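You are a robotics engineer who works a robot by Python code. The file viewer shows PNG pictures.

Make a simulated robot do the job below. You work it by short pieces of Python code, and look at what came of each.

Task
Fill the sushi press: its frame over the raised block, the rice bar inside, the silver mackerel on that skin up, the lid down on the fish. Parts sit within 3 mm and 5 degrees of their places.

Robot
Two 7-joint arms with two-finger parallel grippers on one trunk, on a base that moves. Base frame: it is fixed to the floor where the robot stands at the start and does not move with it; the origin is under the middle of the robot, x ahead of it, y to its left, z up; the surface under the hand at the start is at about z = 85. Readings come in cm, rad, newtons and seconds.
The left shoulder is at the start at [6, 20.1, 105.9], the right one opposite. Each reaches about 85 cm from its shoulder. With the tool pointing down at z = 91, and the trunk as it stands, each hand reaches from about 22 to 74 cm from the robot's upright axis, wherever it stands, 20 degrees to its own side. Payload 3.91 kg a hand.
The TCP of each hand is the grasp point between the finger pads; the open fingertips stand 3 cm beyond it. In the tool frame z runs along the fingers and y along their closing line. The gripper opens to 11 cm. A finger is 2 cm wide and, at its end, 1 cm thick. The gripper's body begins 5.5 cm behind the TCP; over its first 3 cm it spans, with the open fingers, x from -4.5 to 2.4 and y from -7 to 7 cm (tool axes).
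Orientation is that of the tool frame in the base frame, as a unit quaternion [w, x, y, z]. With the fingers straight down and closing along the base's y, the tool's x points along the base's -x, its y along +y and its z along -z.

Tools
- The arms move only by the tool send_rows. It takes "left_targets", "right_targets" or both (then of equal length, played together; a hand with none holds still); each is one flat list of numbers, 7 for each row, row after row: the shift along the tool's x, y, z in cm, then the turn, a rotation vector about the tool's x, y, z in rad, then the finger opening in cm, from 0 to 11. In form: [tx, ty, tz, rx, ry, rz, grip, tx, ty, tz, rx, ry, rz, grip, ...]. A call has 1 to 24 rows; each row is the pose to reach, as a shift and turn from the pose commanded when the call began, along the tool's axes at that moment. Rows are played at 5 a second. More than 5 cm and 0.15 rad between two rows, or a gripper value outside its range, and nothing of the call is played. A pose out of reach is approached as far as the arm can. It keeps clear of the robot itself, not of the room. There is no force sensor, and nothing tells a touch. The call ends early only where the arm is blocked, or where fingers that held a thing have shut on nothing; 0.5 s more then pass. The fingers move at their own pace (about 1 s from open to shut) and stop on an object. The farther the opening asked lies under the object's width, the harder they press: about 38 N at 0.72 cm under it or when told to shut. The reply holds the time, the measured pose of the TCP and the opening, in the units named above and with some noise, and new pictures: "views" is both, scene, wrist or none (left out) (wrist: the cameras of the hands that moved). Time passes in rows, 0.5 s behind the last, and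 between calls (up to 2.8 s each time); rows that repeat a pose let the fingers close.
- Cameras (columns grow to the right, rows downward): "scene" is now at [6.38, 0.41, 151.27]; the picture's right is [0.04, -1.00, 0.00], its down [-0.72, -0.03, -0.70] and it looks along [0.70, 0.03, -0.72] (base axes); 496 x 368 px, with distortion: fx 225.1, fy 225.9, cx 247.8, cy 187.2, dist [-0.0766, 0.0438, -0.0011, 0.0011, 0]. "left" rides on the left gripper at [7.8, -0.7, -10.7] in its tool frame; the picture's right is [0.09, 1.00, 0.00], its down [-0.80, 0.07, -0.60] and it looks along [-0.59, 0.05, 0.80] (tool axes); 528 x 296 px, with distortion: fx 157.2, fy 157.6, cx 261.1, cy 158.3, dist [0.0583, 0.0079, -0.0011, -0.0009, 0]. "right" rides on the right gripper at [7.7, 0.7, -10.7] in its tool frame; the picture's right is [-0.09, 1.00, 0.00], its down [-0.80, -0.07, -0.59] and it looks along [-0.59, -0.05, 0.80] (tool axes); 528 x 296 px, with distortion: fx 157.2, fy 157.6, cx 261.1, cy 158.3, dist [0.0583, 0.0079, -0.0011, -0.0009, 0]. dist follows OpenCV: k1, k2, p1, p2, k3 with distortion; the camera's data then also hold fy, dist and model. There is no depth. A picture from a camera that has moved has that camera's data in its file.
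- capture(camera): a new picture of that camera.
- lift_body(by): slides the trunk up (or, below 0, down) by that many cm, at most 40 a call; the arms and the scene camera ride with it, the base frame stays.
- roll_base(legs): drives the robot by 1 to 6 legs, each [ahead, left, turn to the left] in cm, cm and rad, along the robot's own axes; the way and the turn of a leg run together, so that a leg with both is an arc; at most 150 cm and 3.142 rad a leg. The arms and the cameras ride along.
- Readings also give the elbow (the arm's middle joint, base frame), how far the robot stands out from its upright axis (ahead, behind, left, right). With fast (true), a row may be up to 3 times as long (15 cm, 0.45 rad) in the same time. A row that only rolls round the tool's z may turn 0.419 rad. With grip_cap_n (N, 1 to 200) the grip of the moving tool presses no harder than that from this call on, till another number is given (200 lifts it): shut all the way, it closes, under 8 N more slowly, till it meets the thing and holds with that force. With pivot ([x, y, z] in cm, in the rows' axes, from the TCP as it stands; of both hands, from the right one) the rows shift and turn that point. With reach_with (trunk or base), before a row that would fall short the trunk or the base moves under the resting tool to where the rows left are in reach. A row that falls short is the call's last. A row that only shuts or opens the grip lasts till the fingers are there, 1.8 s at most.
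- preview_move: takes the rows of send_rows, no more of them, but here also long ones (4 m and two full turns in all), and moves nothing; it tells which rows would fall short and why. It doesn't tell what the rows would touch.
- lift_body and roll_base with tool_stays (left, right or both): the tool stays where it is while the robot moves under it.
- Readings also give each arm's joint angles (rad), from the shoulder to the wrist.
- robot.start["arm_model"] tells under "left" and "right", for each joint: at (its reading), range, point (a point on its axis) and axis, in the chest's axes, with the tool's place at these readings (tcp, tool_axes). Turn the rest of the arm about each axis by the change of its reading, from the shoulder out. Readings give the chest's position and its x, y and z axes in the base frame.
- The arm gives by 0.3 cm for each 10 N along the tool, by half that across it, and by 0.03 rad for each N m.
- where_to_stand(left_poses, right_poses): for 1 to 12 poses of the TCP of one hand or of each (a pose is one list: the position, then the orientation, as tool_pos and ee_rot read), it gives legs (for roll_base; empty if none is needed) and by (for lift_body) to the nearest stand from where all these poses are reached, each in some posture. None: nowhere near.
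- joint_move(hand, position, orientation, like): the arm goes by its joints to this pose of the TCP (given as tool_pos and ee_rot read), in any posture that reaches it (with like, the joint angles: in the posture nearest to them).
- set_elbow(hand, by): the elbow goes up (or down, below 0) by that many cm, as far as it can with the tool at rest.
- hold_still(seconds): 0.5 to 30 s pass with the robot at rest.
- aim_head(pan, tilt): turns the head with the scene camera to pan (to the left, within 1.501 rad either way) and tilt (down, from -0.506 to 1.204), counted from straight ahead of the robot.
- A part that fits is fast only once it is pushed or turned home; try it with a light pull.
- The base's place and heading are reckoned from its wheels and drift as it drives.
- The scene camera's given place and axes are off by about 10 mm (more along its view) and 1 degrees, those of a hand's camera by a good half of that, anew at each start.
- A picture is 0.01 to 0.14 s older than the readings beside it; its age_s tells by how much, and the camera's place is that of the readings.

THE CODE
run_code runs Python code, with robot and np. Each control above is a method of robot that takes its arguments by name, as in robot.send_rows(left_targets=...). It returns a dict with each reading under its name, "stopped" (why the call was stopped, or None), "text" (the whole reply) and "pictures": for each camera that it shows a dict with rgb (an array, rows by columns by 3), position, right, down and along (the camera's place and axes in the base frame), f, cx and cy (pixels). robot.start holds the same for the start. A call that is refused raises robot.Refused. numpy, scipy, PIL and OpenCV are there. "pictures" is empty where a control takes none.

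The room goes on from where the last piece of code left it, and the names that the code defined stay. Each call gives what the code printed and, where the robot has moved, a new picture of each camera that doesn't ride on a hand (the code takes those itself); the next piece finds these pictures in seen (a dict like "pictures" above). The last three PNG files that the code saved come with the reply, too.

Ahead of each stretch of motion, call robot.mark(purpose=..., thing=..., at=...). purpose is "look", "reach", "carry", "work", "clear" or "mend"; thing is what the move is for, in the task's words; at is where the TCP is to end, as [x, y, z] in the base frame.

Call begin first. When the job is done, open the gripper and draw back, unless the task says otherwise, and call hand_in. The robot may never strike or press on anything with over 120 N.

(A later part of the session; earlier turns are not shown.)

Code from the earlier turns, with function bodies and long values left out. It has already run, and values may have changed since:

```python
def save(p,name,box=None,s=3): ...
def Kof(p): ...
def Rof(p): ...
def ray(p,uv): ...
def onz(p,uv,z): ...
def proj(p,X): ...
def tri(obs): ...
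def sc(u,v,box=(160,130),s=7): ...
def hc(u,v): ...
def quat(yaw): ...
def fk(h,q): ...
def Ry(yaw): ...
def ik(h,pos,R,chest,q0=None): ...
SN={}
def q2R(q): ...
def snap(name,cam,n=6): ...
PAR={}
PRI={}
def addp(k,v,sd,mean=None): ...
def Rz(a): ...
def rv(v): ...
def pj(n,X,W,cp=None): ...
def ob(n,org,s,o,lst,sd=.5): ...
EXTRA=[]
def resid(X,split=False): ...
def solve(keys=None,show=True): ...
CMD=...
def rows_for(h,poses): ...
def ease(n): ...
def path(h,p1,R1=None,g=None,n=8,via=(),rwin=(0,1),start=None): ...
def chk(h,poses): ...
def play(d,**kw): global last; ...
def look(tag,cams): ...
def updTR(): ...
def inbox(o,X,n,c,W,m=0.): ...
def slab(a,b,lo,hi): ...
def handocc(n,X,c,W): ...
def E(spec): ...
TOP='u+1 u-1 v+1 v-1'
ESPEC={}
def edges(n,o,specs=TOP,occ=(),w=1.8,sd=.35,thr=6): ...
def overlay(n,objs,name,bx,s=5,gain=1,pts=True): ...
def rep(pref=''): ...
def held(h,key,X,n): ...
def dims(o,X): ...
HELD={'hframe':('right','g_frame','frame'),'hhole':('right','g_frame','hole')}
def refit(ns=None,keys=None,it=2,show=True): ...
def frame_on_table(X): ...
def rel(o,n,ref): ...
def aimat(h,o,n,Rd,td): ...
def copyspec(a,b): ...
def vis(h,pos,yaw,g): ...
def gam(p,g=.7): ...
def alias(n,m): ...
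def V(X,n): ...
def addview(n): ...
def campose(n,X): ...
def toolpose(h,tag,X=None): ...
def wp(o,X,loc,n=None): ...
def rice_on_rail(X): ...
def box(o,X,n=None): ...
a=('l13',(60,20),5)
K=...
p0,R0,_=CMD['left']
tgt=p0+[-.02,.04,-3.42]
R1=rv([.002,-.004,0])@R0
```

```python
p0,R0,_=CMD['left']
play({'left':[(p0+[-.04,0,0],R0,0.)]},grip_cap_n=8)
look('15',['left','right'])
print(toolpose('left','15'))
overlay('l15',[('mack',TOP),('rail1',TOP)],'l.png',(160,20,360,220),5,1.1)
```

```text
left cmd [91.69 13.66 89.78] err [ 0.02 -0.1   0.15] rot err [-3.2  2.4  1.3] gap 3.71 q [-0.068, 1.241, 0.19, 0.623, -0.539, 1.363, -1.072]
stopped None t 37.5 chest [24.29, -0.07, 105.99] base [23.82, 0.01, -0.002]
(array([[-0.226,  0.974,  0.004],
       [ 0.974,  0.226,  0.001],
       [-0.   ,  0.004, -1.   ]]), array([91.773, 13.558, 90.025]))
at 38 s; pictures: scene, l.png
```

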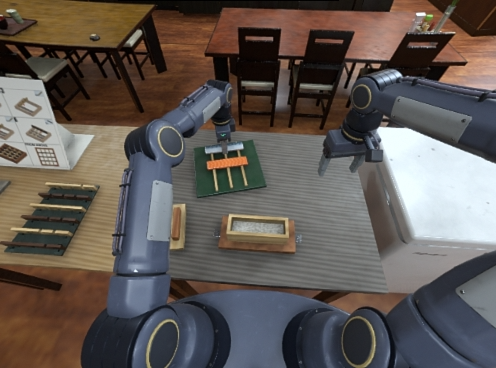

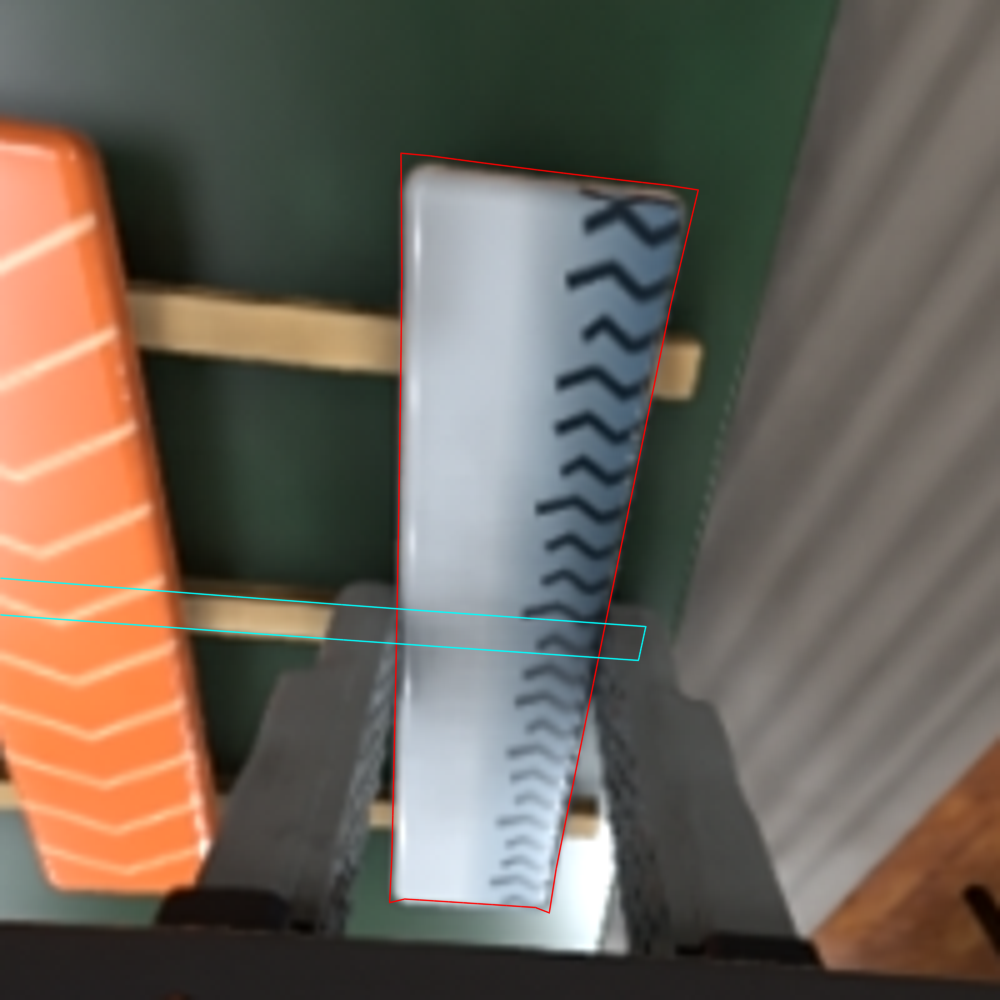

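```python
tgt=np.array([58.0,0.36,96.0]);p0=CMD['left'][0]
ps=path('left',tgt,rv([.002,.002,.001])@Ry(88.41-180),0,n=19,via=[p0+[0,0,7.5],[60.5,1.3,101]],rwin=(.15,.9))
print(chk('left',ps),[p[0].round(1).tolist() for p in ps]);print(robot.preview_move(left_targets=rows_for('left',ps))['text'])
robot.mark(purpose='carry',thing='silver mackerel',at=[58.0,0.36,95.05])
play({'left':ps})
look('16',['scene','left','right'])
print(toolpose('left','16'))
overlay('l16',[('sframe',TOP),('shole',TOP),('board',TOP)],'l.png',(140,0,380,220),5);overlay('r16',[('shole',TOP)],'r.png',(330,0,528,100),6);save(SN['s16'],'s.png',(200,180,320,280),10)
```

```text
(np.float64(3.678040741212131), 0.023575491776748118) [[91.6, 13.6, 90.3], [91.4, 13.5, 91.0], [90.8, 13.3, 91.9], [89.8, 12.9, 92.8], [88.3, 12.3, 93.8], [86.3, 11.5, 94.8], [83.7, 10.5, 95.8], [80.7, 9.3, 96.6], [77.5, 8.0, 97.3], [74.1, 6.7, 97.8], [70.8, 5.4, 98.1], [67.6, 4.1, 98.3], [64.9, 3.1, 98.2], [62.6, 2.2, 98.0], [60.8, 1.5, 97.7], [59.5, 0.9, 97.2], [58.7, 0.6, 96.8], [58.2, 0.4, 96.3], [58.0, 0.4, 96.0]]
every row is in reach
left cmd [58.    0.36 96.  ] err [-0.08  0.05  0.24] rot err [ 0.8 -2.  -0.1] gap 3.7 q [-0.41, 0.569, 0.335, 1.977, -0.557, 0.946, -0.475]
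stopped None t 41.8 chest [24.24, -0.0, 105.8] base [23.82, 0.01, -0.002]
(array([[ 0.028,  1.   ,  0.003],
       [ 1.   , -0.028,  0.002],
       [ 0.002,  0.003, -1.   ]]), array([57.982,  0.289, 96.283]))
at 42 s; pictures: scene, l.png, r.png, s.png
```

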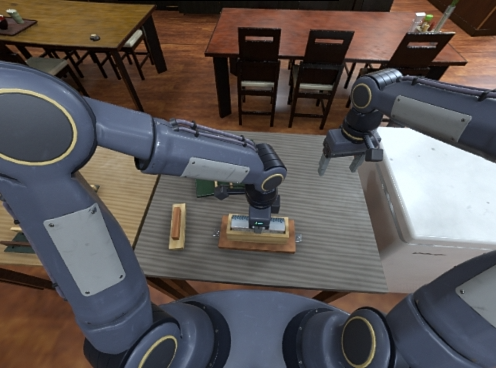

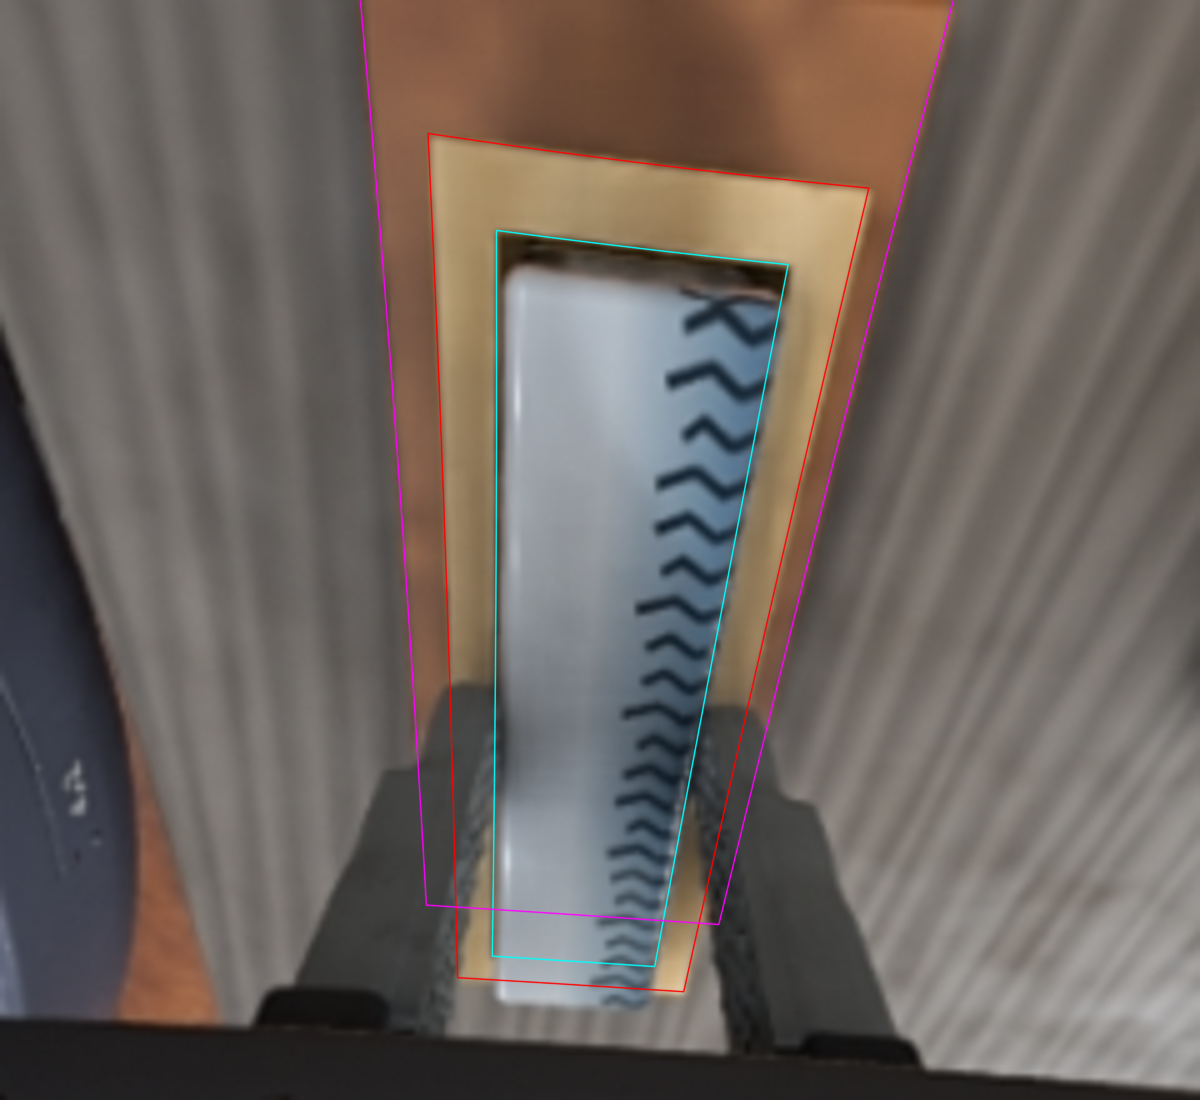

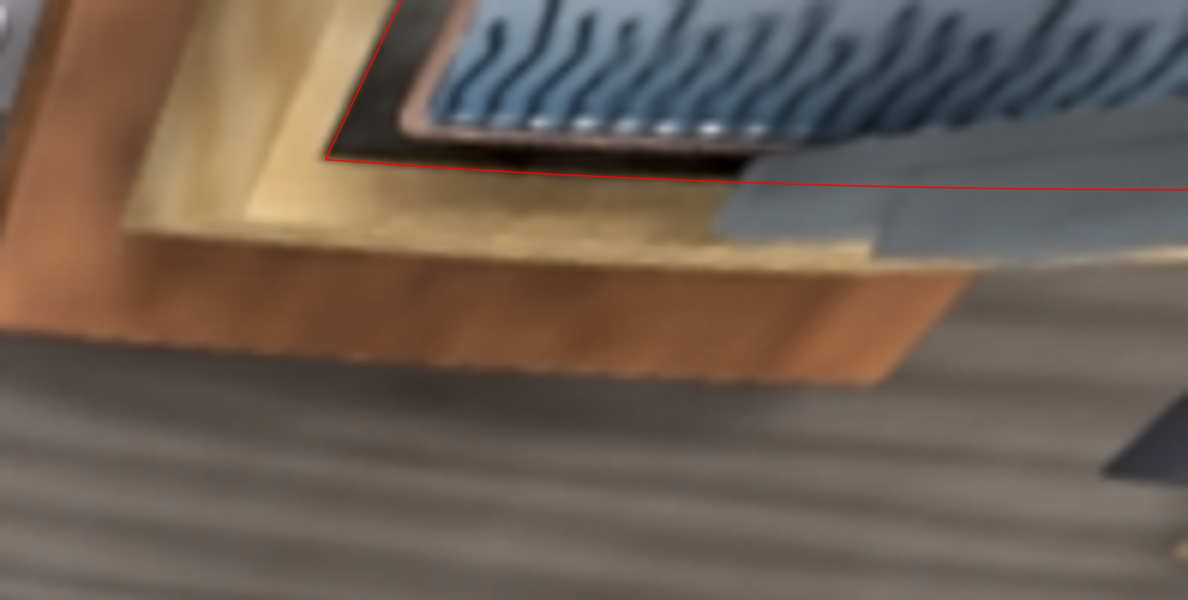

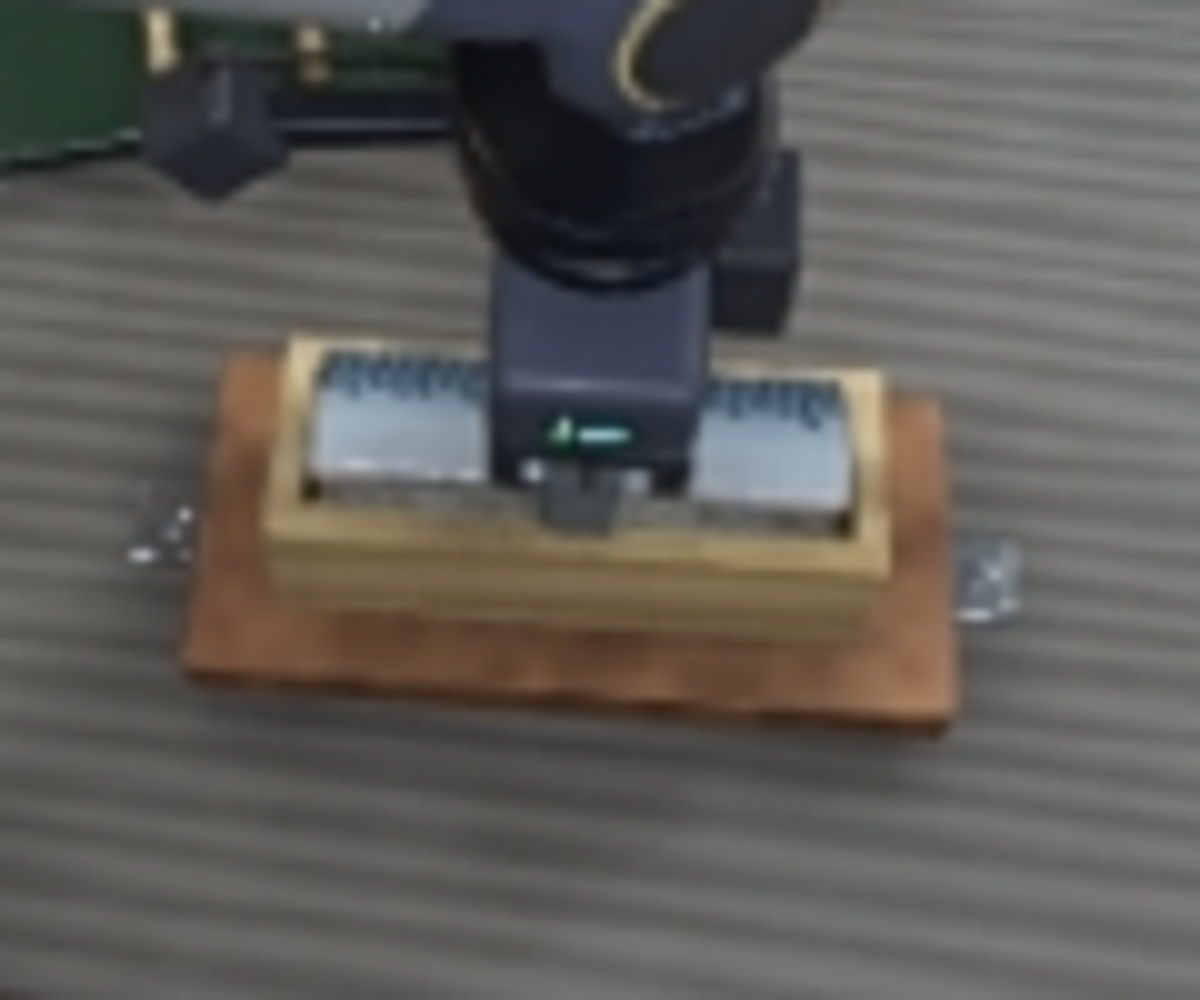

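```python
HELD['hmack']=('left','g_mack','mack');addp('g_mack',[0,0,-3.12,0,0,0],[1,.06,1,.01,.03,.01])
PRI['fish_d']=(np.array([14.4,3.72,.8]),np.array([.3,.03,.3]))
for (n,o),s in list(ESPEC.items()):
    if n=='l14' and o.startswith('rail'): ESPEC[('l15',o)]=(s[0],s[1],2.5,s[3],s[4])
for n in('l15','l16'): ESPEC[(n,'hmack')]=('u-1 u+1 v-1'+(' v+1' if n=='l15' else ''),(),2.,.35,4)
ESPEC[('l16','sframe')]=('u+1 v+1:.55:1 v-1:.55:1',(),1.8,.35,6);ESPEC[('l16','shole')]=('u+1',(),1.8,.35,6);ESPEC[('l16','board')]=('v+1:.5:1 v-1:.5:1',(),1.8,.35,4)
ESPEC[('r16','hmack')]=('u+0 v+0:.62:1',(),2.5,.35,6);ESPEC[('r16','shole')]=('u-1 v-1:0:.4',(),1.8,.35,6);ESPEC[('r16','board')]=('v-1',(),1.8,.35,6);ESPEC[('r16','sal')]=ESPEC[('r13','sal')]
def mack_on_rail(X):
    R,t,d=box('hmack',X,'l15');return np.r_[(t[2]-X['zt'][0]-X['zr'][0])/.03,R[2,0]/.002,R[2,1]/.006]
EXTRA.append(mack_on_rail)
refit(['l15','l16','r16'],['v_l15','v_l16','v_r16','g_mack','fish_d'],it=3,show=True);rep('16');rep('15')
rel('hmack','l16','sframe');print(toolpose('left','16',PAR)[1],wp('sframe',PAR,[0,0,1]),'rice release',toolpose('left','11',PAR)[1])
overlay('l16',[('hmack',TOP),('sframe',TOP),('shole',TOP)],'l.png',(200,0,340,220),6);overlay('r16',['hmack',('shole',TOP)],'r.png',(330,0,528,100),6)
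```

```text
cost 705.8358001726425 3803
g_mack [ 0.023  0.003 -3.171 -0.001 -0.004 -0.   ] +- [0.006 0.007 0.027 0.005 0.003 0.001]
fish_d [14.464  3.78   0.77 ] +- [0.005 0.007 0.009]
('l16', 'hmack', 'e') 20 rms 1.72 | ('l16', 'sframe', 'e') 42 rms 0.59 | ('l16', 'shole', 'e') 14 rms 0.54 | ('l16', 'board', 'e') 27 rms 0.64 | ('r16', 'hmack', 'e') 19 rms 0.65 | ('r16', 'shole', 'e') 19 rms 0.61 | ('r16', 'board', 'e') 14 rms 0.69 | ('r16', 'sal', 'e') 17 rms 1.20 | 
('l15', 'rail2', 'e') 43 rms 0.41 | ('l15', 'rail0', 'e') 28 rms 0.37 | ('l15', 'rail1', 'e') 28 rms 0.32 | ('l15', 'hmack', 'e') 29 rms 1.31 | 
hmack - sframe d [ 0.008 -0.013  6.206] rot mrad [-4.803 -1.323 -0.039]
[57.948  0.317 96.301] [[57.95   0.302 92.148]] rice release [57.933  0.317 95.232]
at 42 s; pictures: l.png, r.png
```

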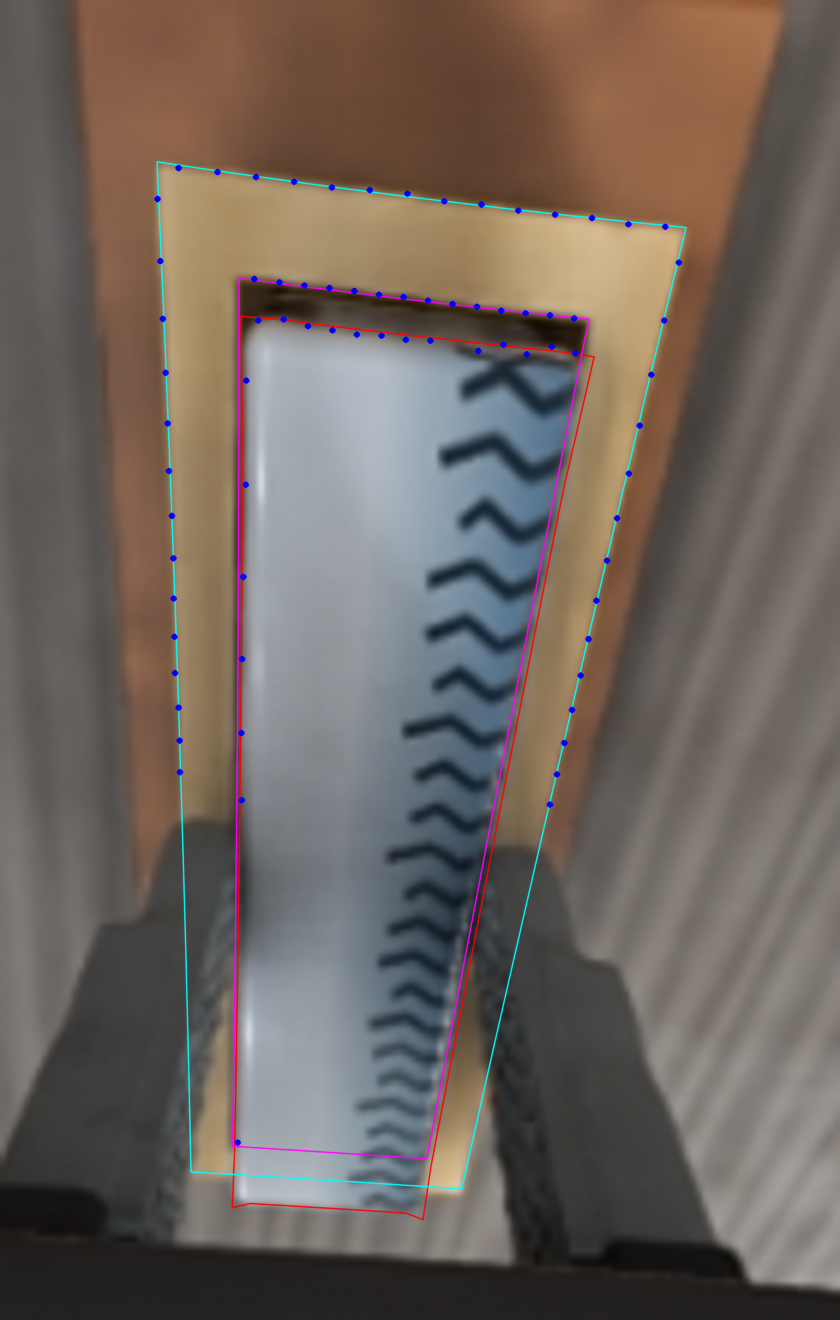

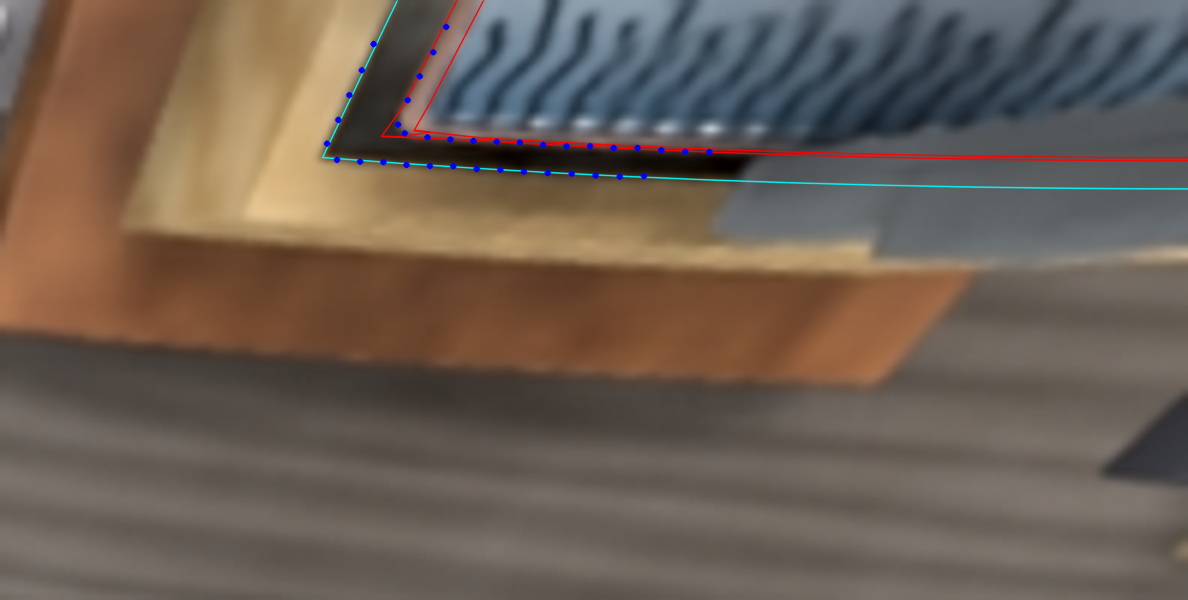

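```python
p0,R0,_=CMD['left']
play({'left':[(p0+[0.01,0.01,-dz],R0,0.) for dz in (.35,.8,1.05)]})
look('17',['scene','left','right']);copyspec('16','17')
for k in [('r17','hmack'),('r17','shole'),('l17','hmack')]: ESPEC.pop(k)
refit(['l17','r17'],['v_l17','v_r17'],it=3,show=False);rep('17')
rel('hmack','l17','sframe');print(toolpose('left','17',PAR)[1],toolpose('left','17')[1])
overlay('l17',[('sframe',TOP)],'l.png',(200,0,340,220),6);save(gam(SN['r17']),'r.png',(330,0,528,100),6)
```

```text
left cmd [58.01  0.37 94.95] err [-0.11 -0.07  0.21] rot err [ 0.8 -2.   1.3] gap 3.7 q [-0.412, 0.592, 0.323, 1.986, -0.572, 0.916, -0.461]
stopped None t 42.6 chest [24.24, 0.01, 105.81] base [23.82, 0.01, -0.002]
('l17', 'sframe', 'e') 40 rms 0.48 | ('l17', 'shole', 'e') 14 rms 0.61 | ('l17', 'board', 'e') 27 rms 0.92 | ('r17', 'board', 'e') 12 rms 0.48 | ('r17', 'sal', 'e') 15 rms 1.15 | 
hmack - sframe d [ 0.02  -0.027  5.226] rot mrad [ 0.7   -0.032  2.166]
[57.964  0.285 95.322] [58.041  0.206 95.291]
at 43 s; pictures: scene, l.png, r.png
```

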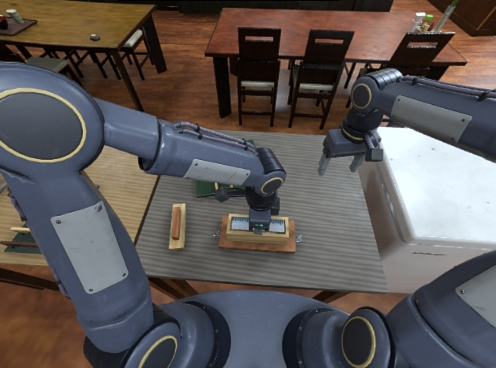

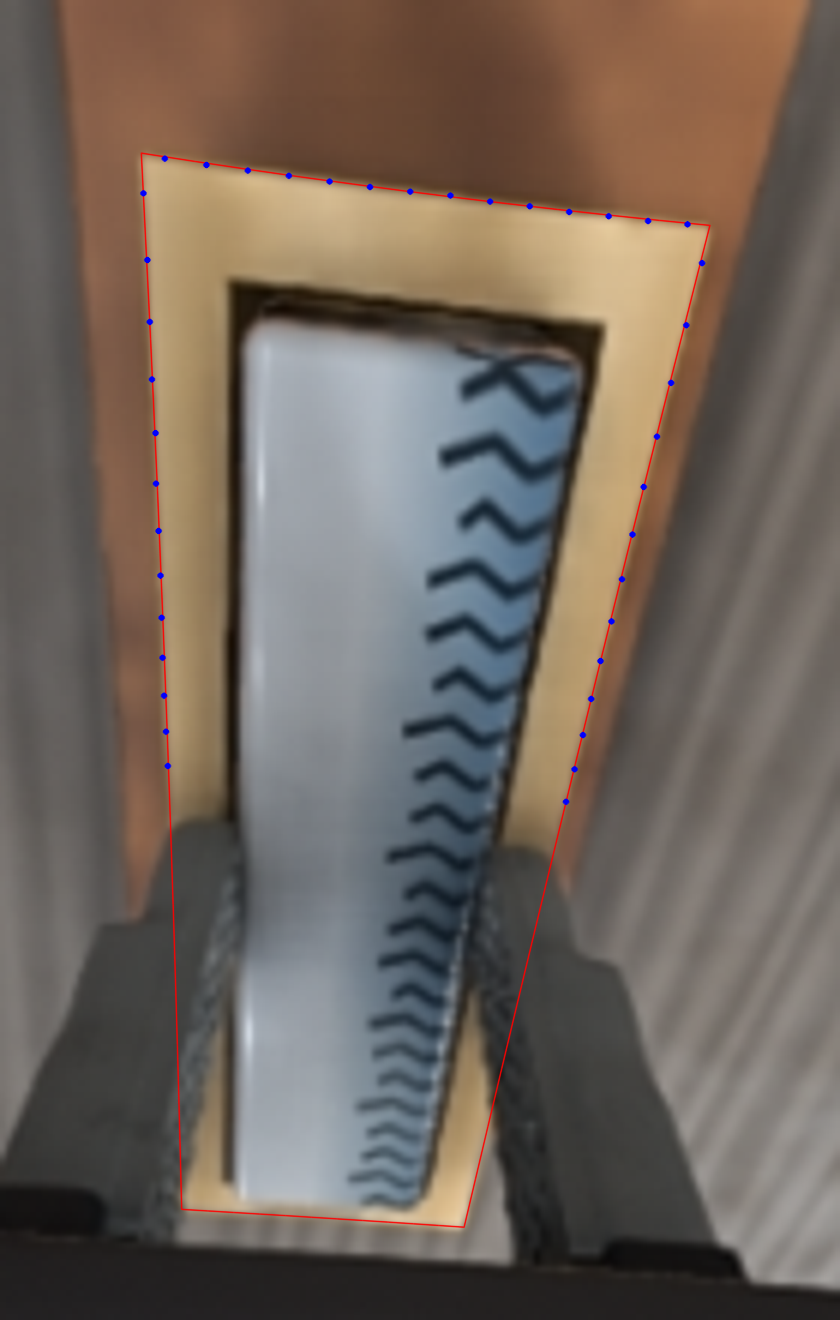

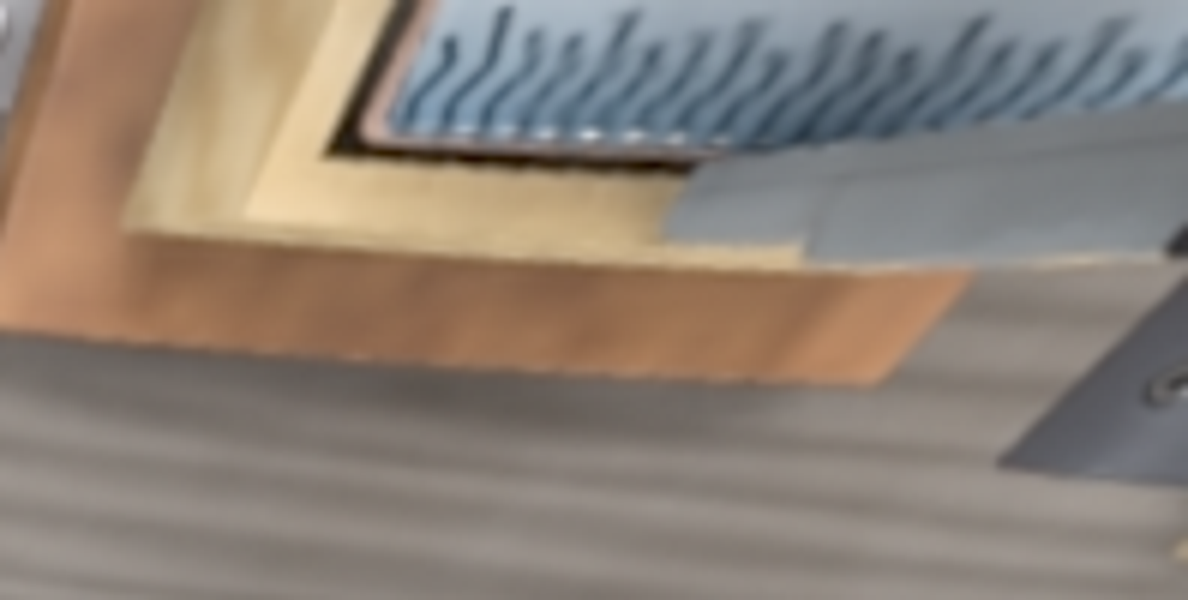

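```python
p0,R0,_=CMD['left']
robot.mark(purpose='clear',thing='silver mackerel',at=p0.tolist())
play({'left':[(p0,R0,5.2)]})
look('18',['scene','left','right']);copyspec('12','18')
PAR['v_l18']=PAR['v_l17'].copy();PAR['v_r18']=PAR['v_r17'].copy()
addp('smack',[*PAR['sframe_p'],0,0,0],[.3,.3,2,.5,.05,.05])
refit(['l18'],['v_l18'],show=False)
overlay('l18',[('smack',TOP),('shole',TOP)],'l.png',(200,0,340,220),6,1.2,False);overlay('r18',[('smack',TOP)],'r.png',(330,0,528,100),6,1.2)
print(PAR['lid_p'],PAR['lid_d'],PAR['handle_d'],PAR['zt'],wp('smack',PAR,[0,0,1]))
```

```text
left cmd [58.01  0.37 94.95] err [-0.13 -0.03  0.22] rot err [ 0.8 -2.   1.3] gap 5.16 q [-0.412, 0.59, 0.325, 1.988, -0.572, 0.916, -0.463]
stopped None t 43.4 chest [24.22, 0.01, 105.81] base [23.82, 0.01, -0.002]
[59.581 24.591  8.73 ] [14.891  4.072  1.605] [9.892 1.743 2.139] [84.968] [[57.95   0.302 91.166]]
at 43 s; pictures: scene, l.png, r.png
```

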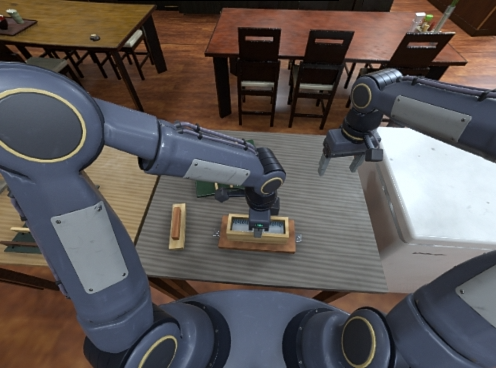

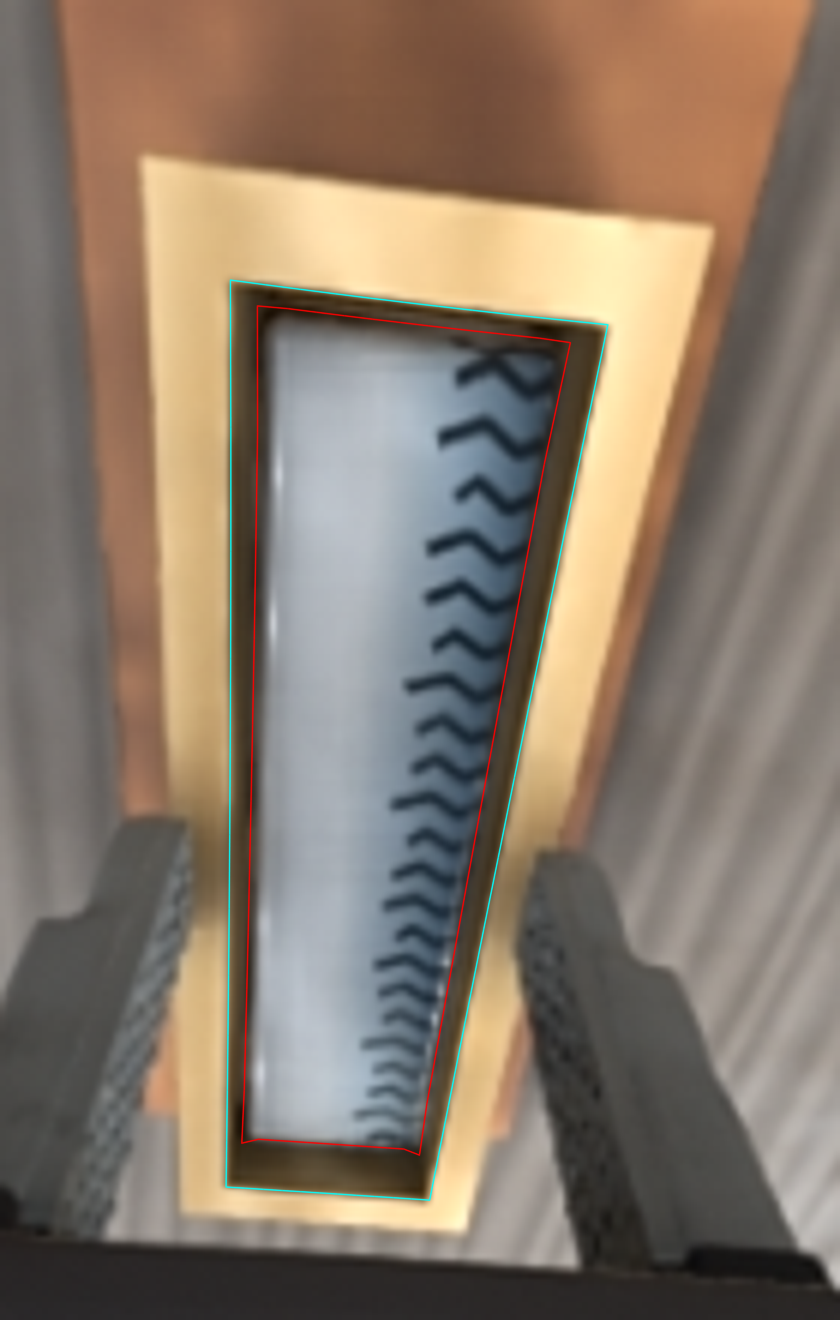

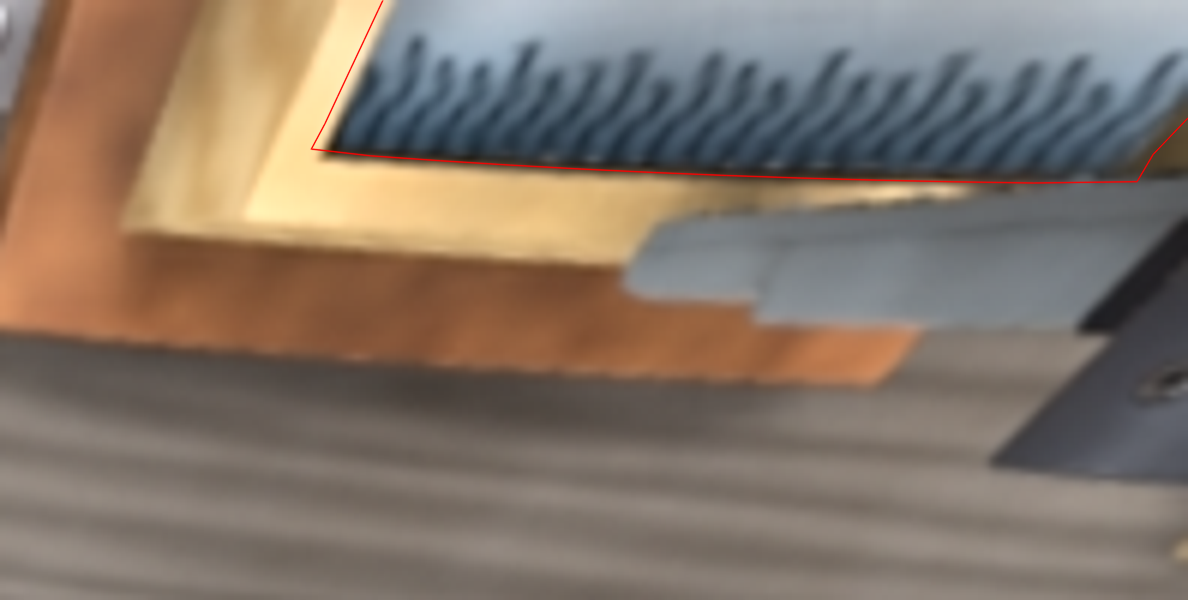

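```python
p0=CMD['left'][0];tgt=np.array([59.62,24.62,93.6])
ps=path('left',tgt,Ry(8.73),4.5,n=18,via=[p0+[0,0,5],[59.5,23.5,99]],rwin=(.06,.98))
print(chk('left',ps));print(robot.preview_move(left_targets=rows_for('left',ps))['text'])
robot.mark(purpose='reach',thing='lid',at=[59.62,24.62,89.9])
play({'left':ps})
look('19',['scene','left','right'])
print(toolpose('left','19'))
overlay('l19',['lid','handle'],'l.png',(190,20,350,210),7,1.1);overlay('s19',[('smack',TOP),('sframe',TOP)],'s.png',(200,180,320,280),10)
```

```text
(np.float64(2.6130939998636333), 0.13959042267604096)
every row is in reach
left cmd [59.62 24.62 93.6 ] err [-0.03 -0.13  0.22] rot err [-3.8 -2.3  1.8] gap 4.61 q [-0.096, 0.257, -0.161, 2.154, -0.452, 0.761, 0.429]
stopped None t 47.5 chest [24.16, -0.06, 105.77] base [23.82, 0.01, -0.002]
(array([[-0.989, -0.151,  0.   ],
       [-0.151,  0.989, -0.001],
       [ 0.   , -0.001, -1.   ]]), array([59.532, 24.715, 93.748]))
at 47 s; pictures: scene, l.png, s.png
```

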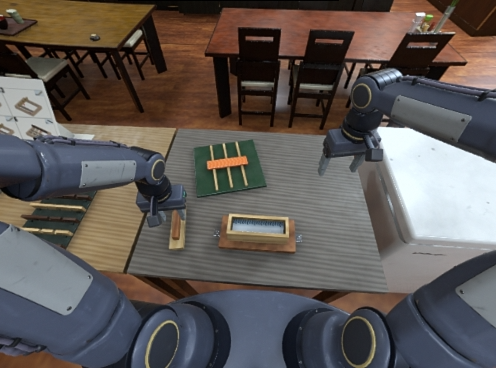

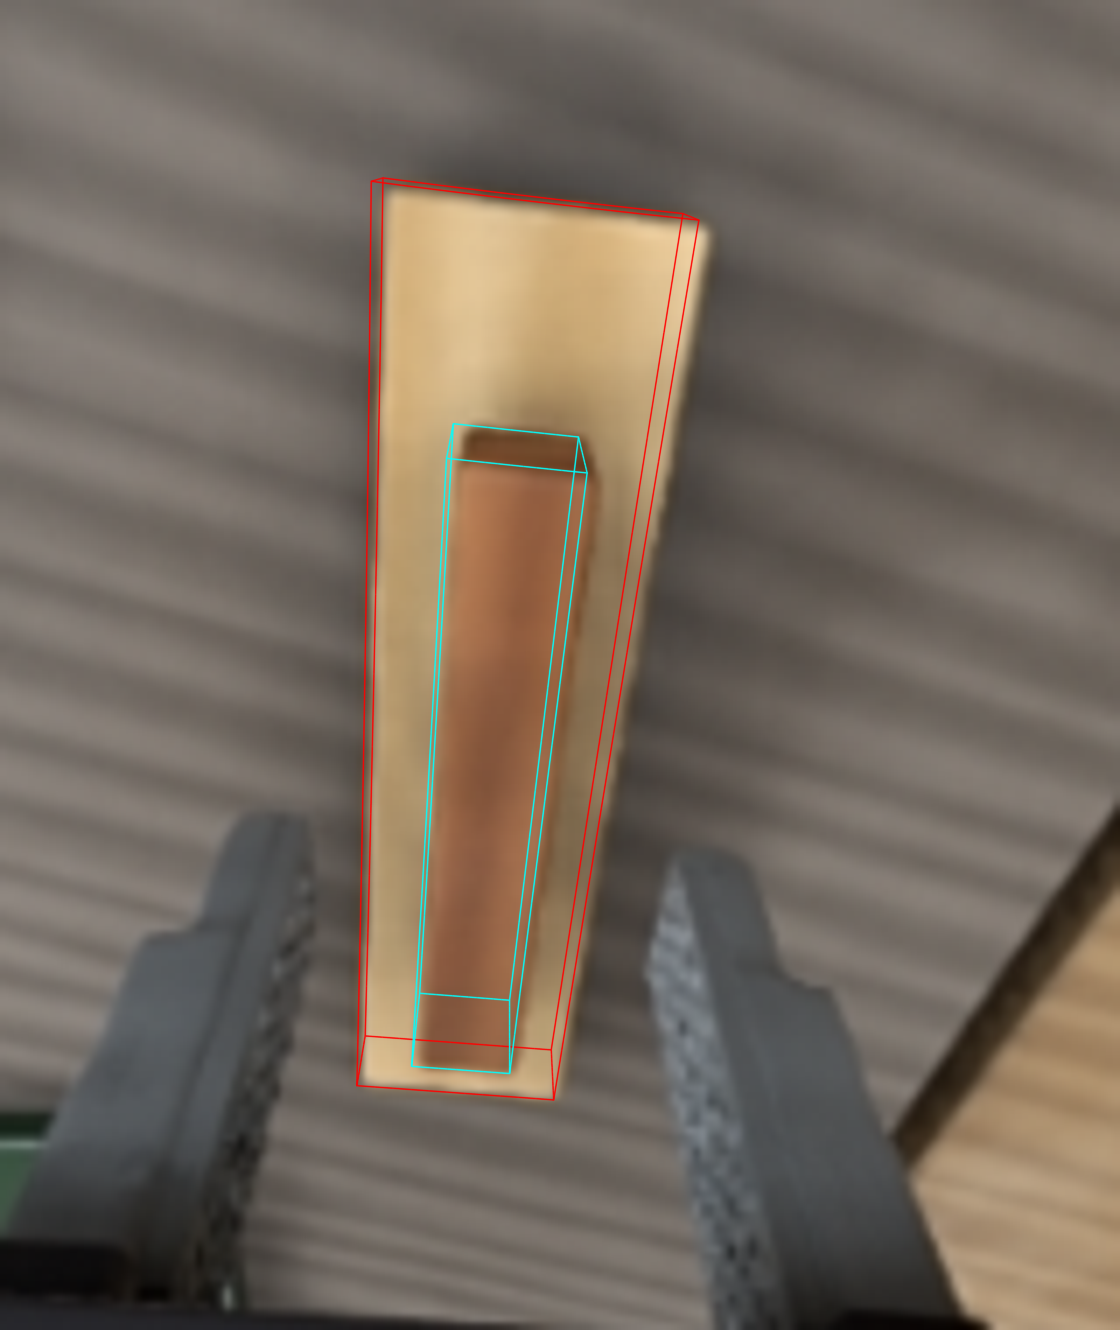

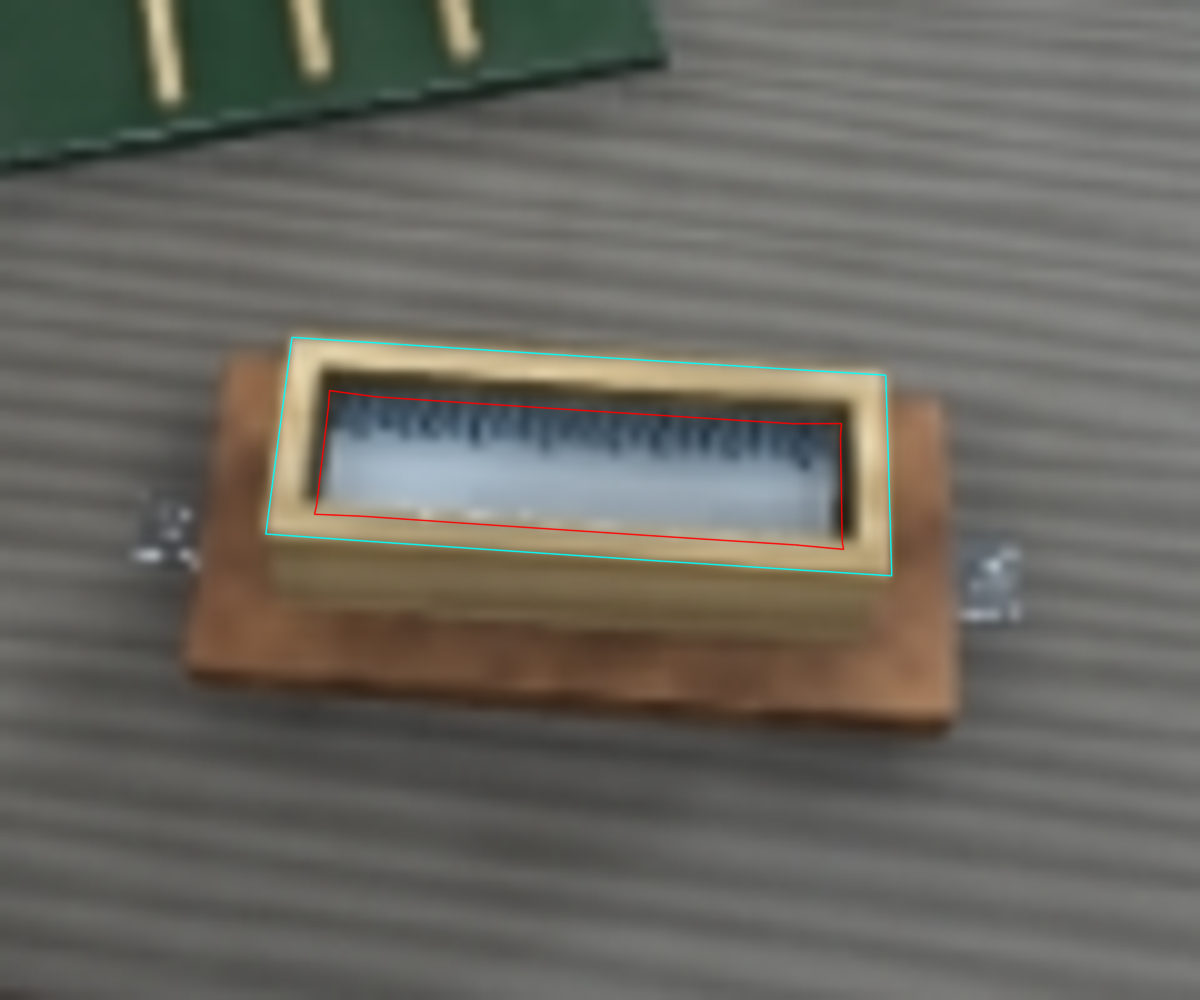

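```python
a=('l19',(190,20),7)
ob(*a,'lid',[(-1,-1,1,386,189),(-1,1,1,714,228),(1,1,1,560,1100),(1,-1,1,362,1086)])
ob(*a,'handle',[(-1,-1,0,464,428),(-1,1,0,589,440),(1,-1,1,420,1065),(1,1,1,516,1071)],.7)
ob(*a,'tipleft',[(1,-1,1,305,818),(1,1,1,675,850),(-1,1,1,645,960)],.7)
KL=['v_l19','lid_p','lid_d','handle_d']
solve(KL,show=False)
edges('l19','lid','u-1 v+1 v-1 u+1');edges('l19','handle','u-0 v+1 v-1 u+1');edges('l1','lid','u+1 u-1 v-0');edges('r1','lid','v-0 u+1')
edges('l19','board','u+0 v-1:.8:1',w=2.5);edges('l19','shole','u+1',w=3);edges('l19','sframe','v-1:.7:1',w=3)
refit(['l19'],KL,it=2,show=True);rep('19')
print(toolpose('left','19',PAR),PAR['v_l19'])
overlay('l19',['lid','handle','board',('shole',TOP),('sframe',TOP)],'l.png',(0,0,350,210),4,1.1)
```

```text
cost 801.5031476885545 4164
lid_p [59.568 24.624  8.442] +- [0.011 0.014 0.087]
lid_d [14.864  4.076  1.579] +- [0.028 0.018 0.041]
handle_d [9.938 1.765 2.159] +- [0.034 0.016 0.046]
('l19', 'lid', 'pt') 8 rms 0.84 | ('l19', 'handle', 'pt') 8 rms 0.53 | ('l19', 'tipleft', 'pt') 6 rms 1.02 | ('l19', 'lid', 'e') 46 rms 0.58 | ('l19', 'handle', 'e') 35 rms 1.35 | ('l19', 'board', 'e') 24 rms 1.13 | ('l19', 'shole', 'e') 1 rms 1.22 | ('l19', 'sframe', 'e') 4 rms 0.98 | 
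(array([[-0.989, -0.15 ,  0.002],
       [-0.15 ,  0.989, -0.002],
       [-0.002, -0.002, -1.   ]]), array([59.489, 24.633, 93.794])) [-0.066 -0.06   0.033 -0.001 -0.002 -0.001]
at 47 s; pictures: l.png
```

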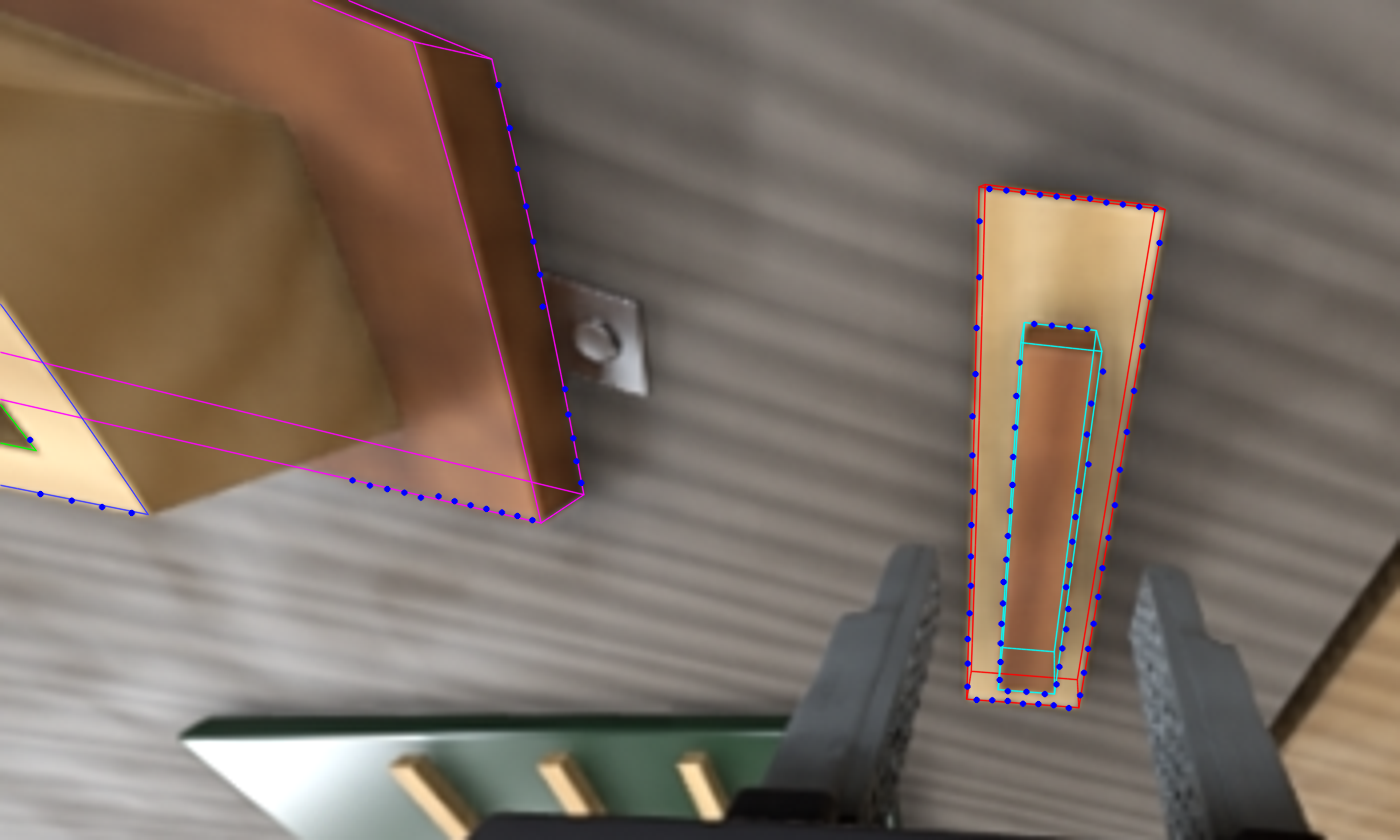

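```python
p0,R0,_=CMD['left'];tgt=p0+[.09,-.01,-3.82];R1=rv([.001,.001,-.003])@R0
ps=path('left',tgt,R1,3.4,n=4);ps.append((tgt,R1,0.))
play({'left':ps},grip_cap_n=25)
look('20',['left'])
print(toolpose('left','20'))
overlay('l20',['lid','handle','board'],'l.png',(0,0,350,210),4,1.1)
```

```text
left cmd [59.71 24.61 89.78] err [-0.11 -0.12  0.16] rot err [-3.3  2.8  4.8] gap 1.75 q [-0.073, 0.368, -0.187, 2.175, -0.489, 0.63, 0.456]
stopped None t 49.9 chest [24.16, -0.06, 105.78] base [23.82, 0.01, -0.002]
(array([[-0.989, -0.15 , -0.005],
       [-0.15 ,  0.989, -0.001],
       [ 0.006, -0.001, -1.   ]]), array([59.825, 24.535, 89.937]))
at 50 s; pictures: scene, l.png
```

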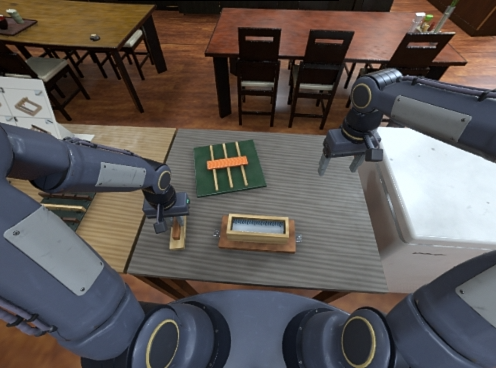

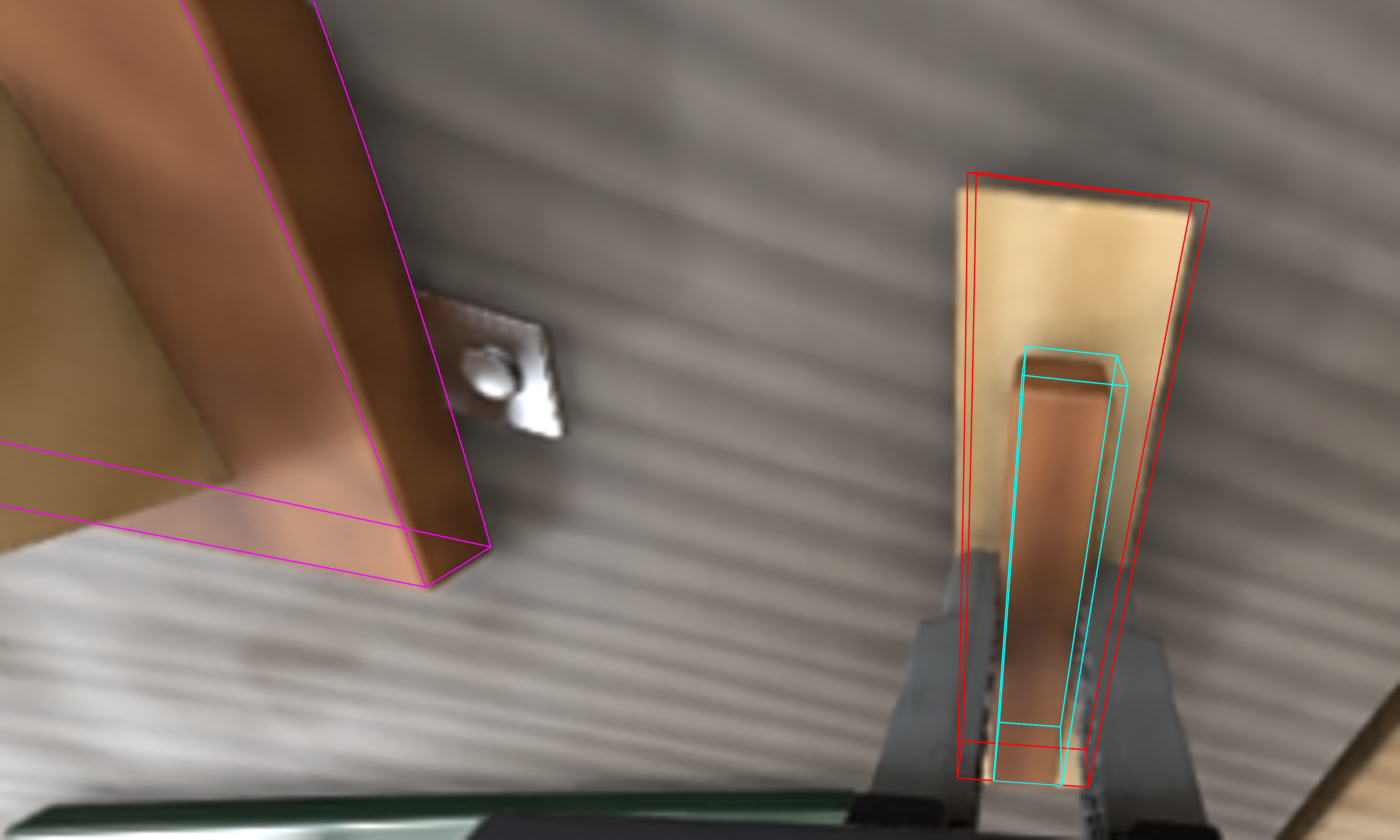

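```python
p0=CMD['left'][0];tgt=np.array([58.0,0.36,97.7])
ps=path('left',tgt,rv([.002,.002,.001])@Ry(88.41-180),0,n=20,via=[p0+[0,0,12.5],[58.2,2,102.5]],rwin=(.1,.95))
print(chk('left',ps))
G=np.array([[u*7.45,v*2.05,5.0] for u in np.linspace(-1,1,11) for v in(-1,1)]);Rf,tf_,df=box('sframe',PAR)
cl=[]
for p,R,g in ps:
    l=(G@R.T+p+[0,0,.2]-tf_)@Rf;cl.append(np.linalg.norm(np.maximum(np.abs(l-[0,0,df[2]/2])-df/2,0),axis=1).min().round(1))
print([float(c) for c in cl]);assert min(cl)>.6
print(robot.preview_move(left_targets=rows_for('left',ps))['text'])
robot.mark(purpose='carry',thing='lid',at=[58.0,0.36,95.9])
play({'left':ps})
look('21',['scene','left','right'])
print(toolpose('left','21'))
overlay('l21',[('sframe',TOP),('board',TOP)],'l.png',(200,0,340,220),6);save(SN['r21'],'r.png',(330,0,528,100),6);save(SN['s21'],'s.png',(200,180,320,280),10)
```

```text
(np.float64(2.3624004239223915), 0.13582262004855297)
[13.0, 12.8, 12.5, 12.3, 11.8, 10.2, 8.1, 5.9, 3.9, 3.3, 3.6, 3.6, 3.5, 3.3, 2.9, 2.4, 1.9, 1.5, 1.0, 0.7]
every row is in reach
left cmd [58.    0.36 97.7 ] err [-0.09 -0.14  0.11] rot err [2.3 2.2 1.3] gap 1.75 q [-0.405, 0.541, 0.358, 1.953, -0.529, 1.0, -0.496]
stopped None t 54.2 chest [24.19, -0.14, 105.76] base [23.82, 0.01, -0.002]
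(array([[ 0.026,  1.   , -0.005],
       [ 1.   , -0.026,  0.004],
       [ 0.004, -0.005, -1.   ]]), array([58.018,  0.283, 97.993]))
at 54 s; pictures: scene, l.png, r.png, s.png
```

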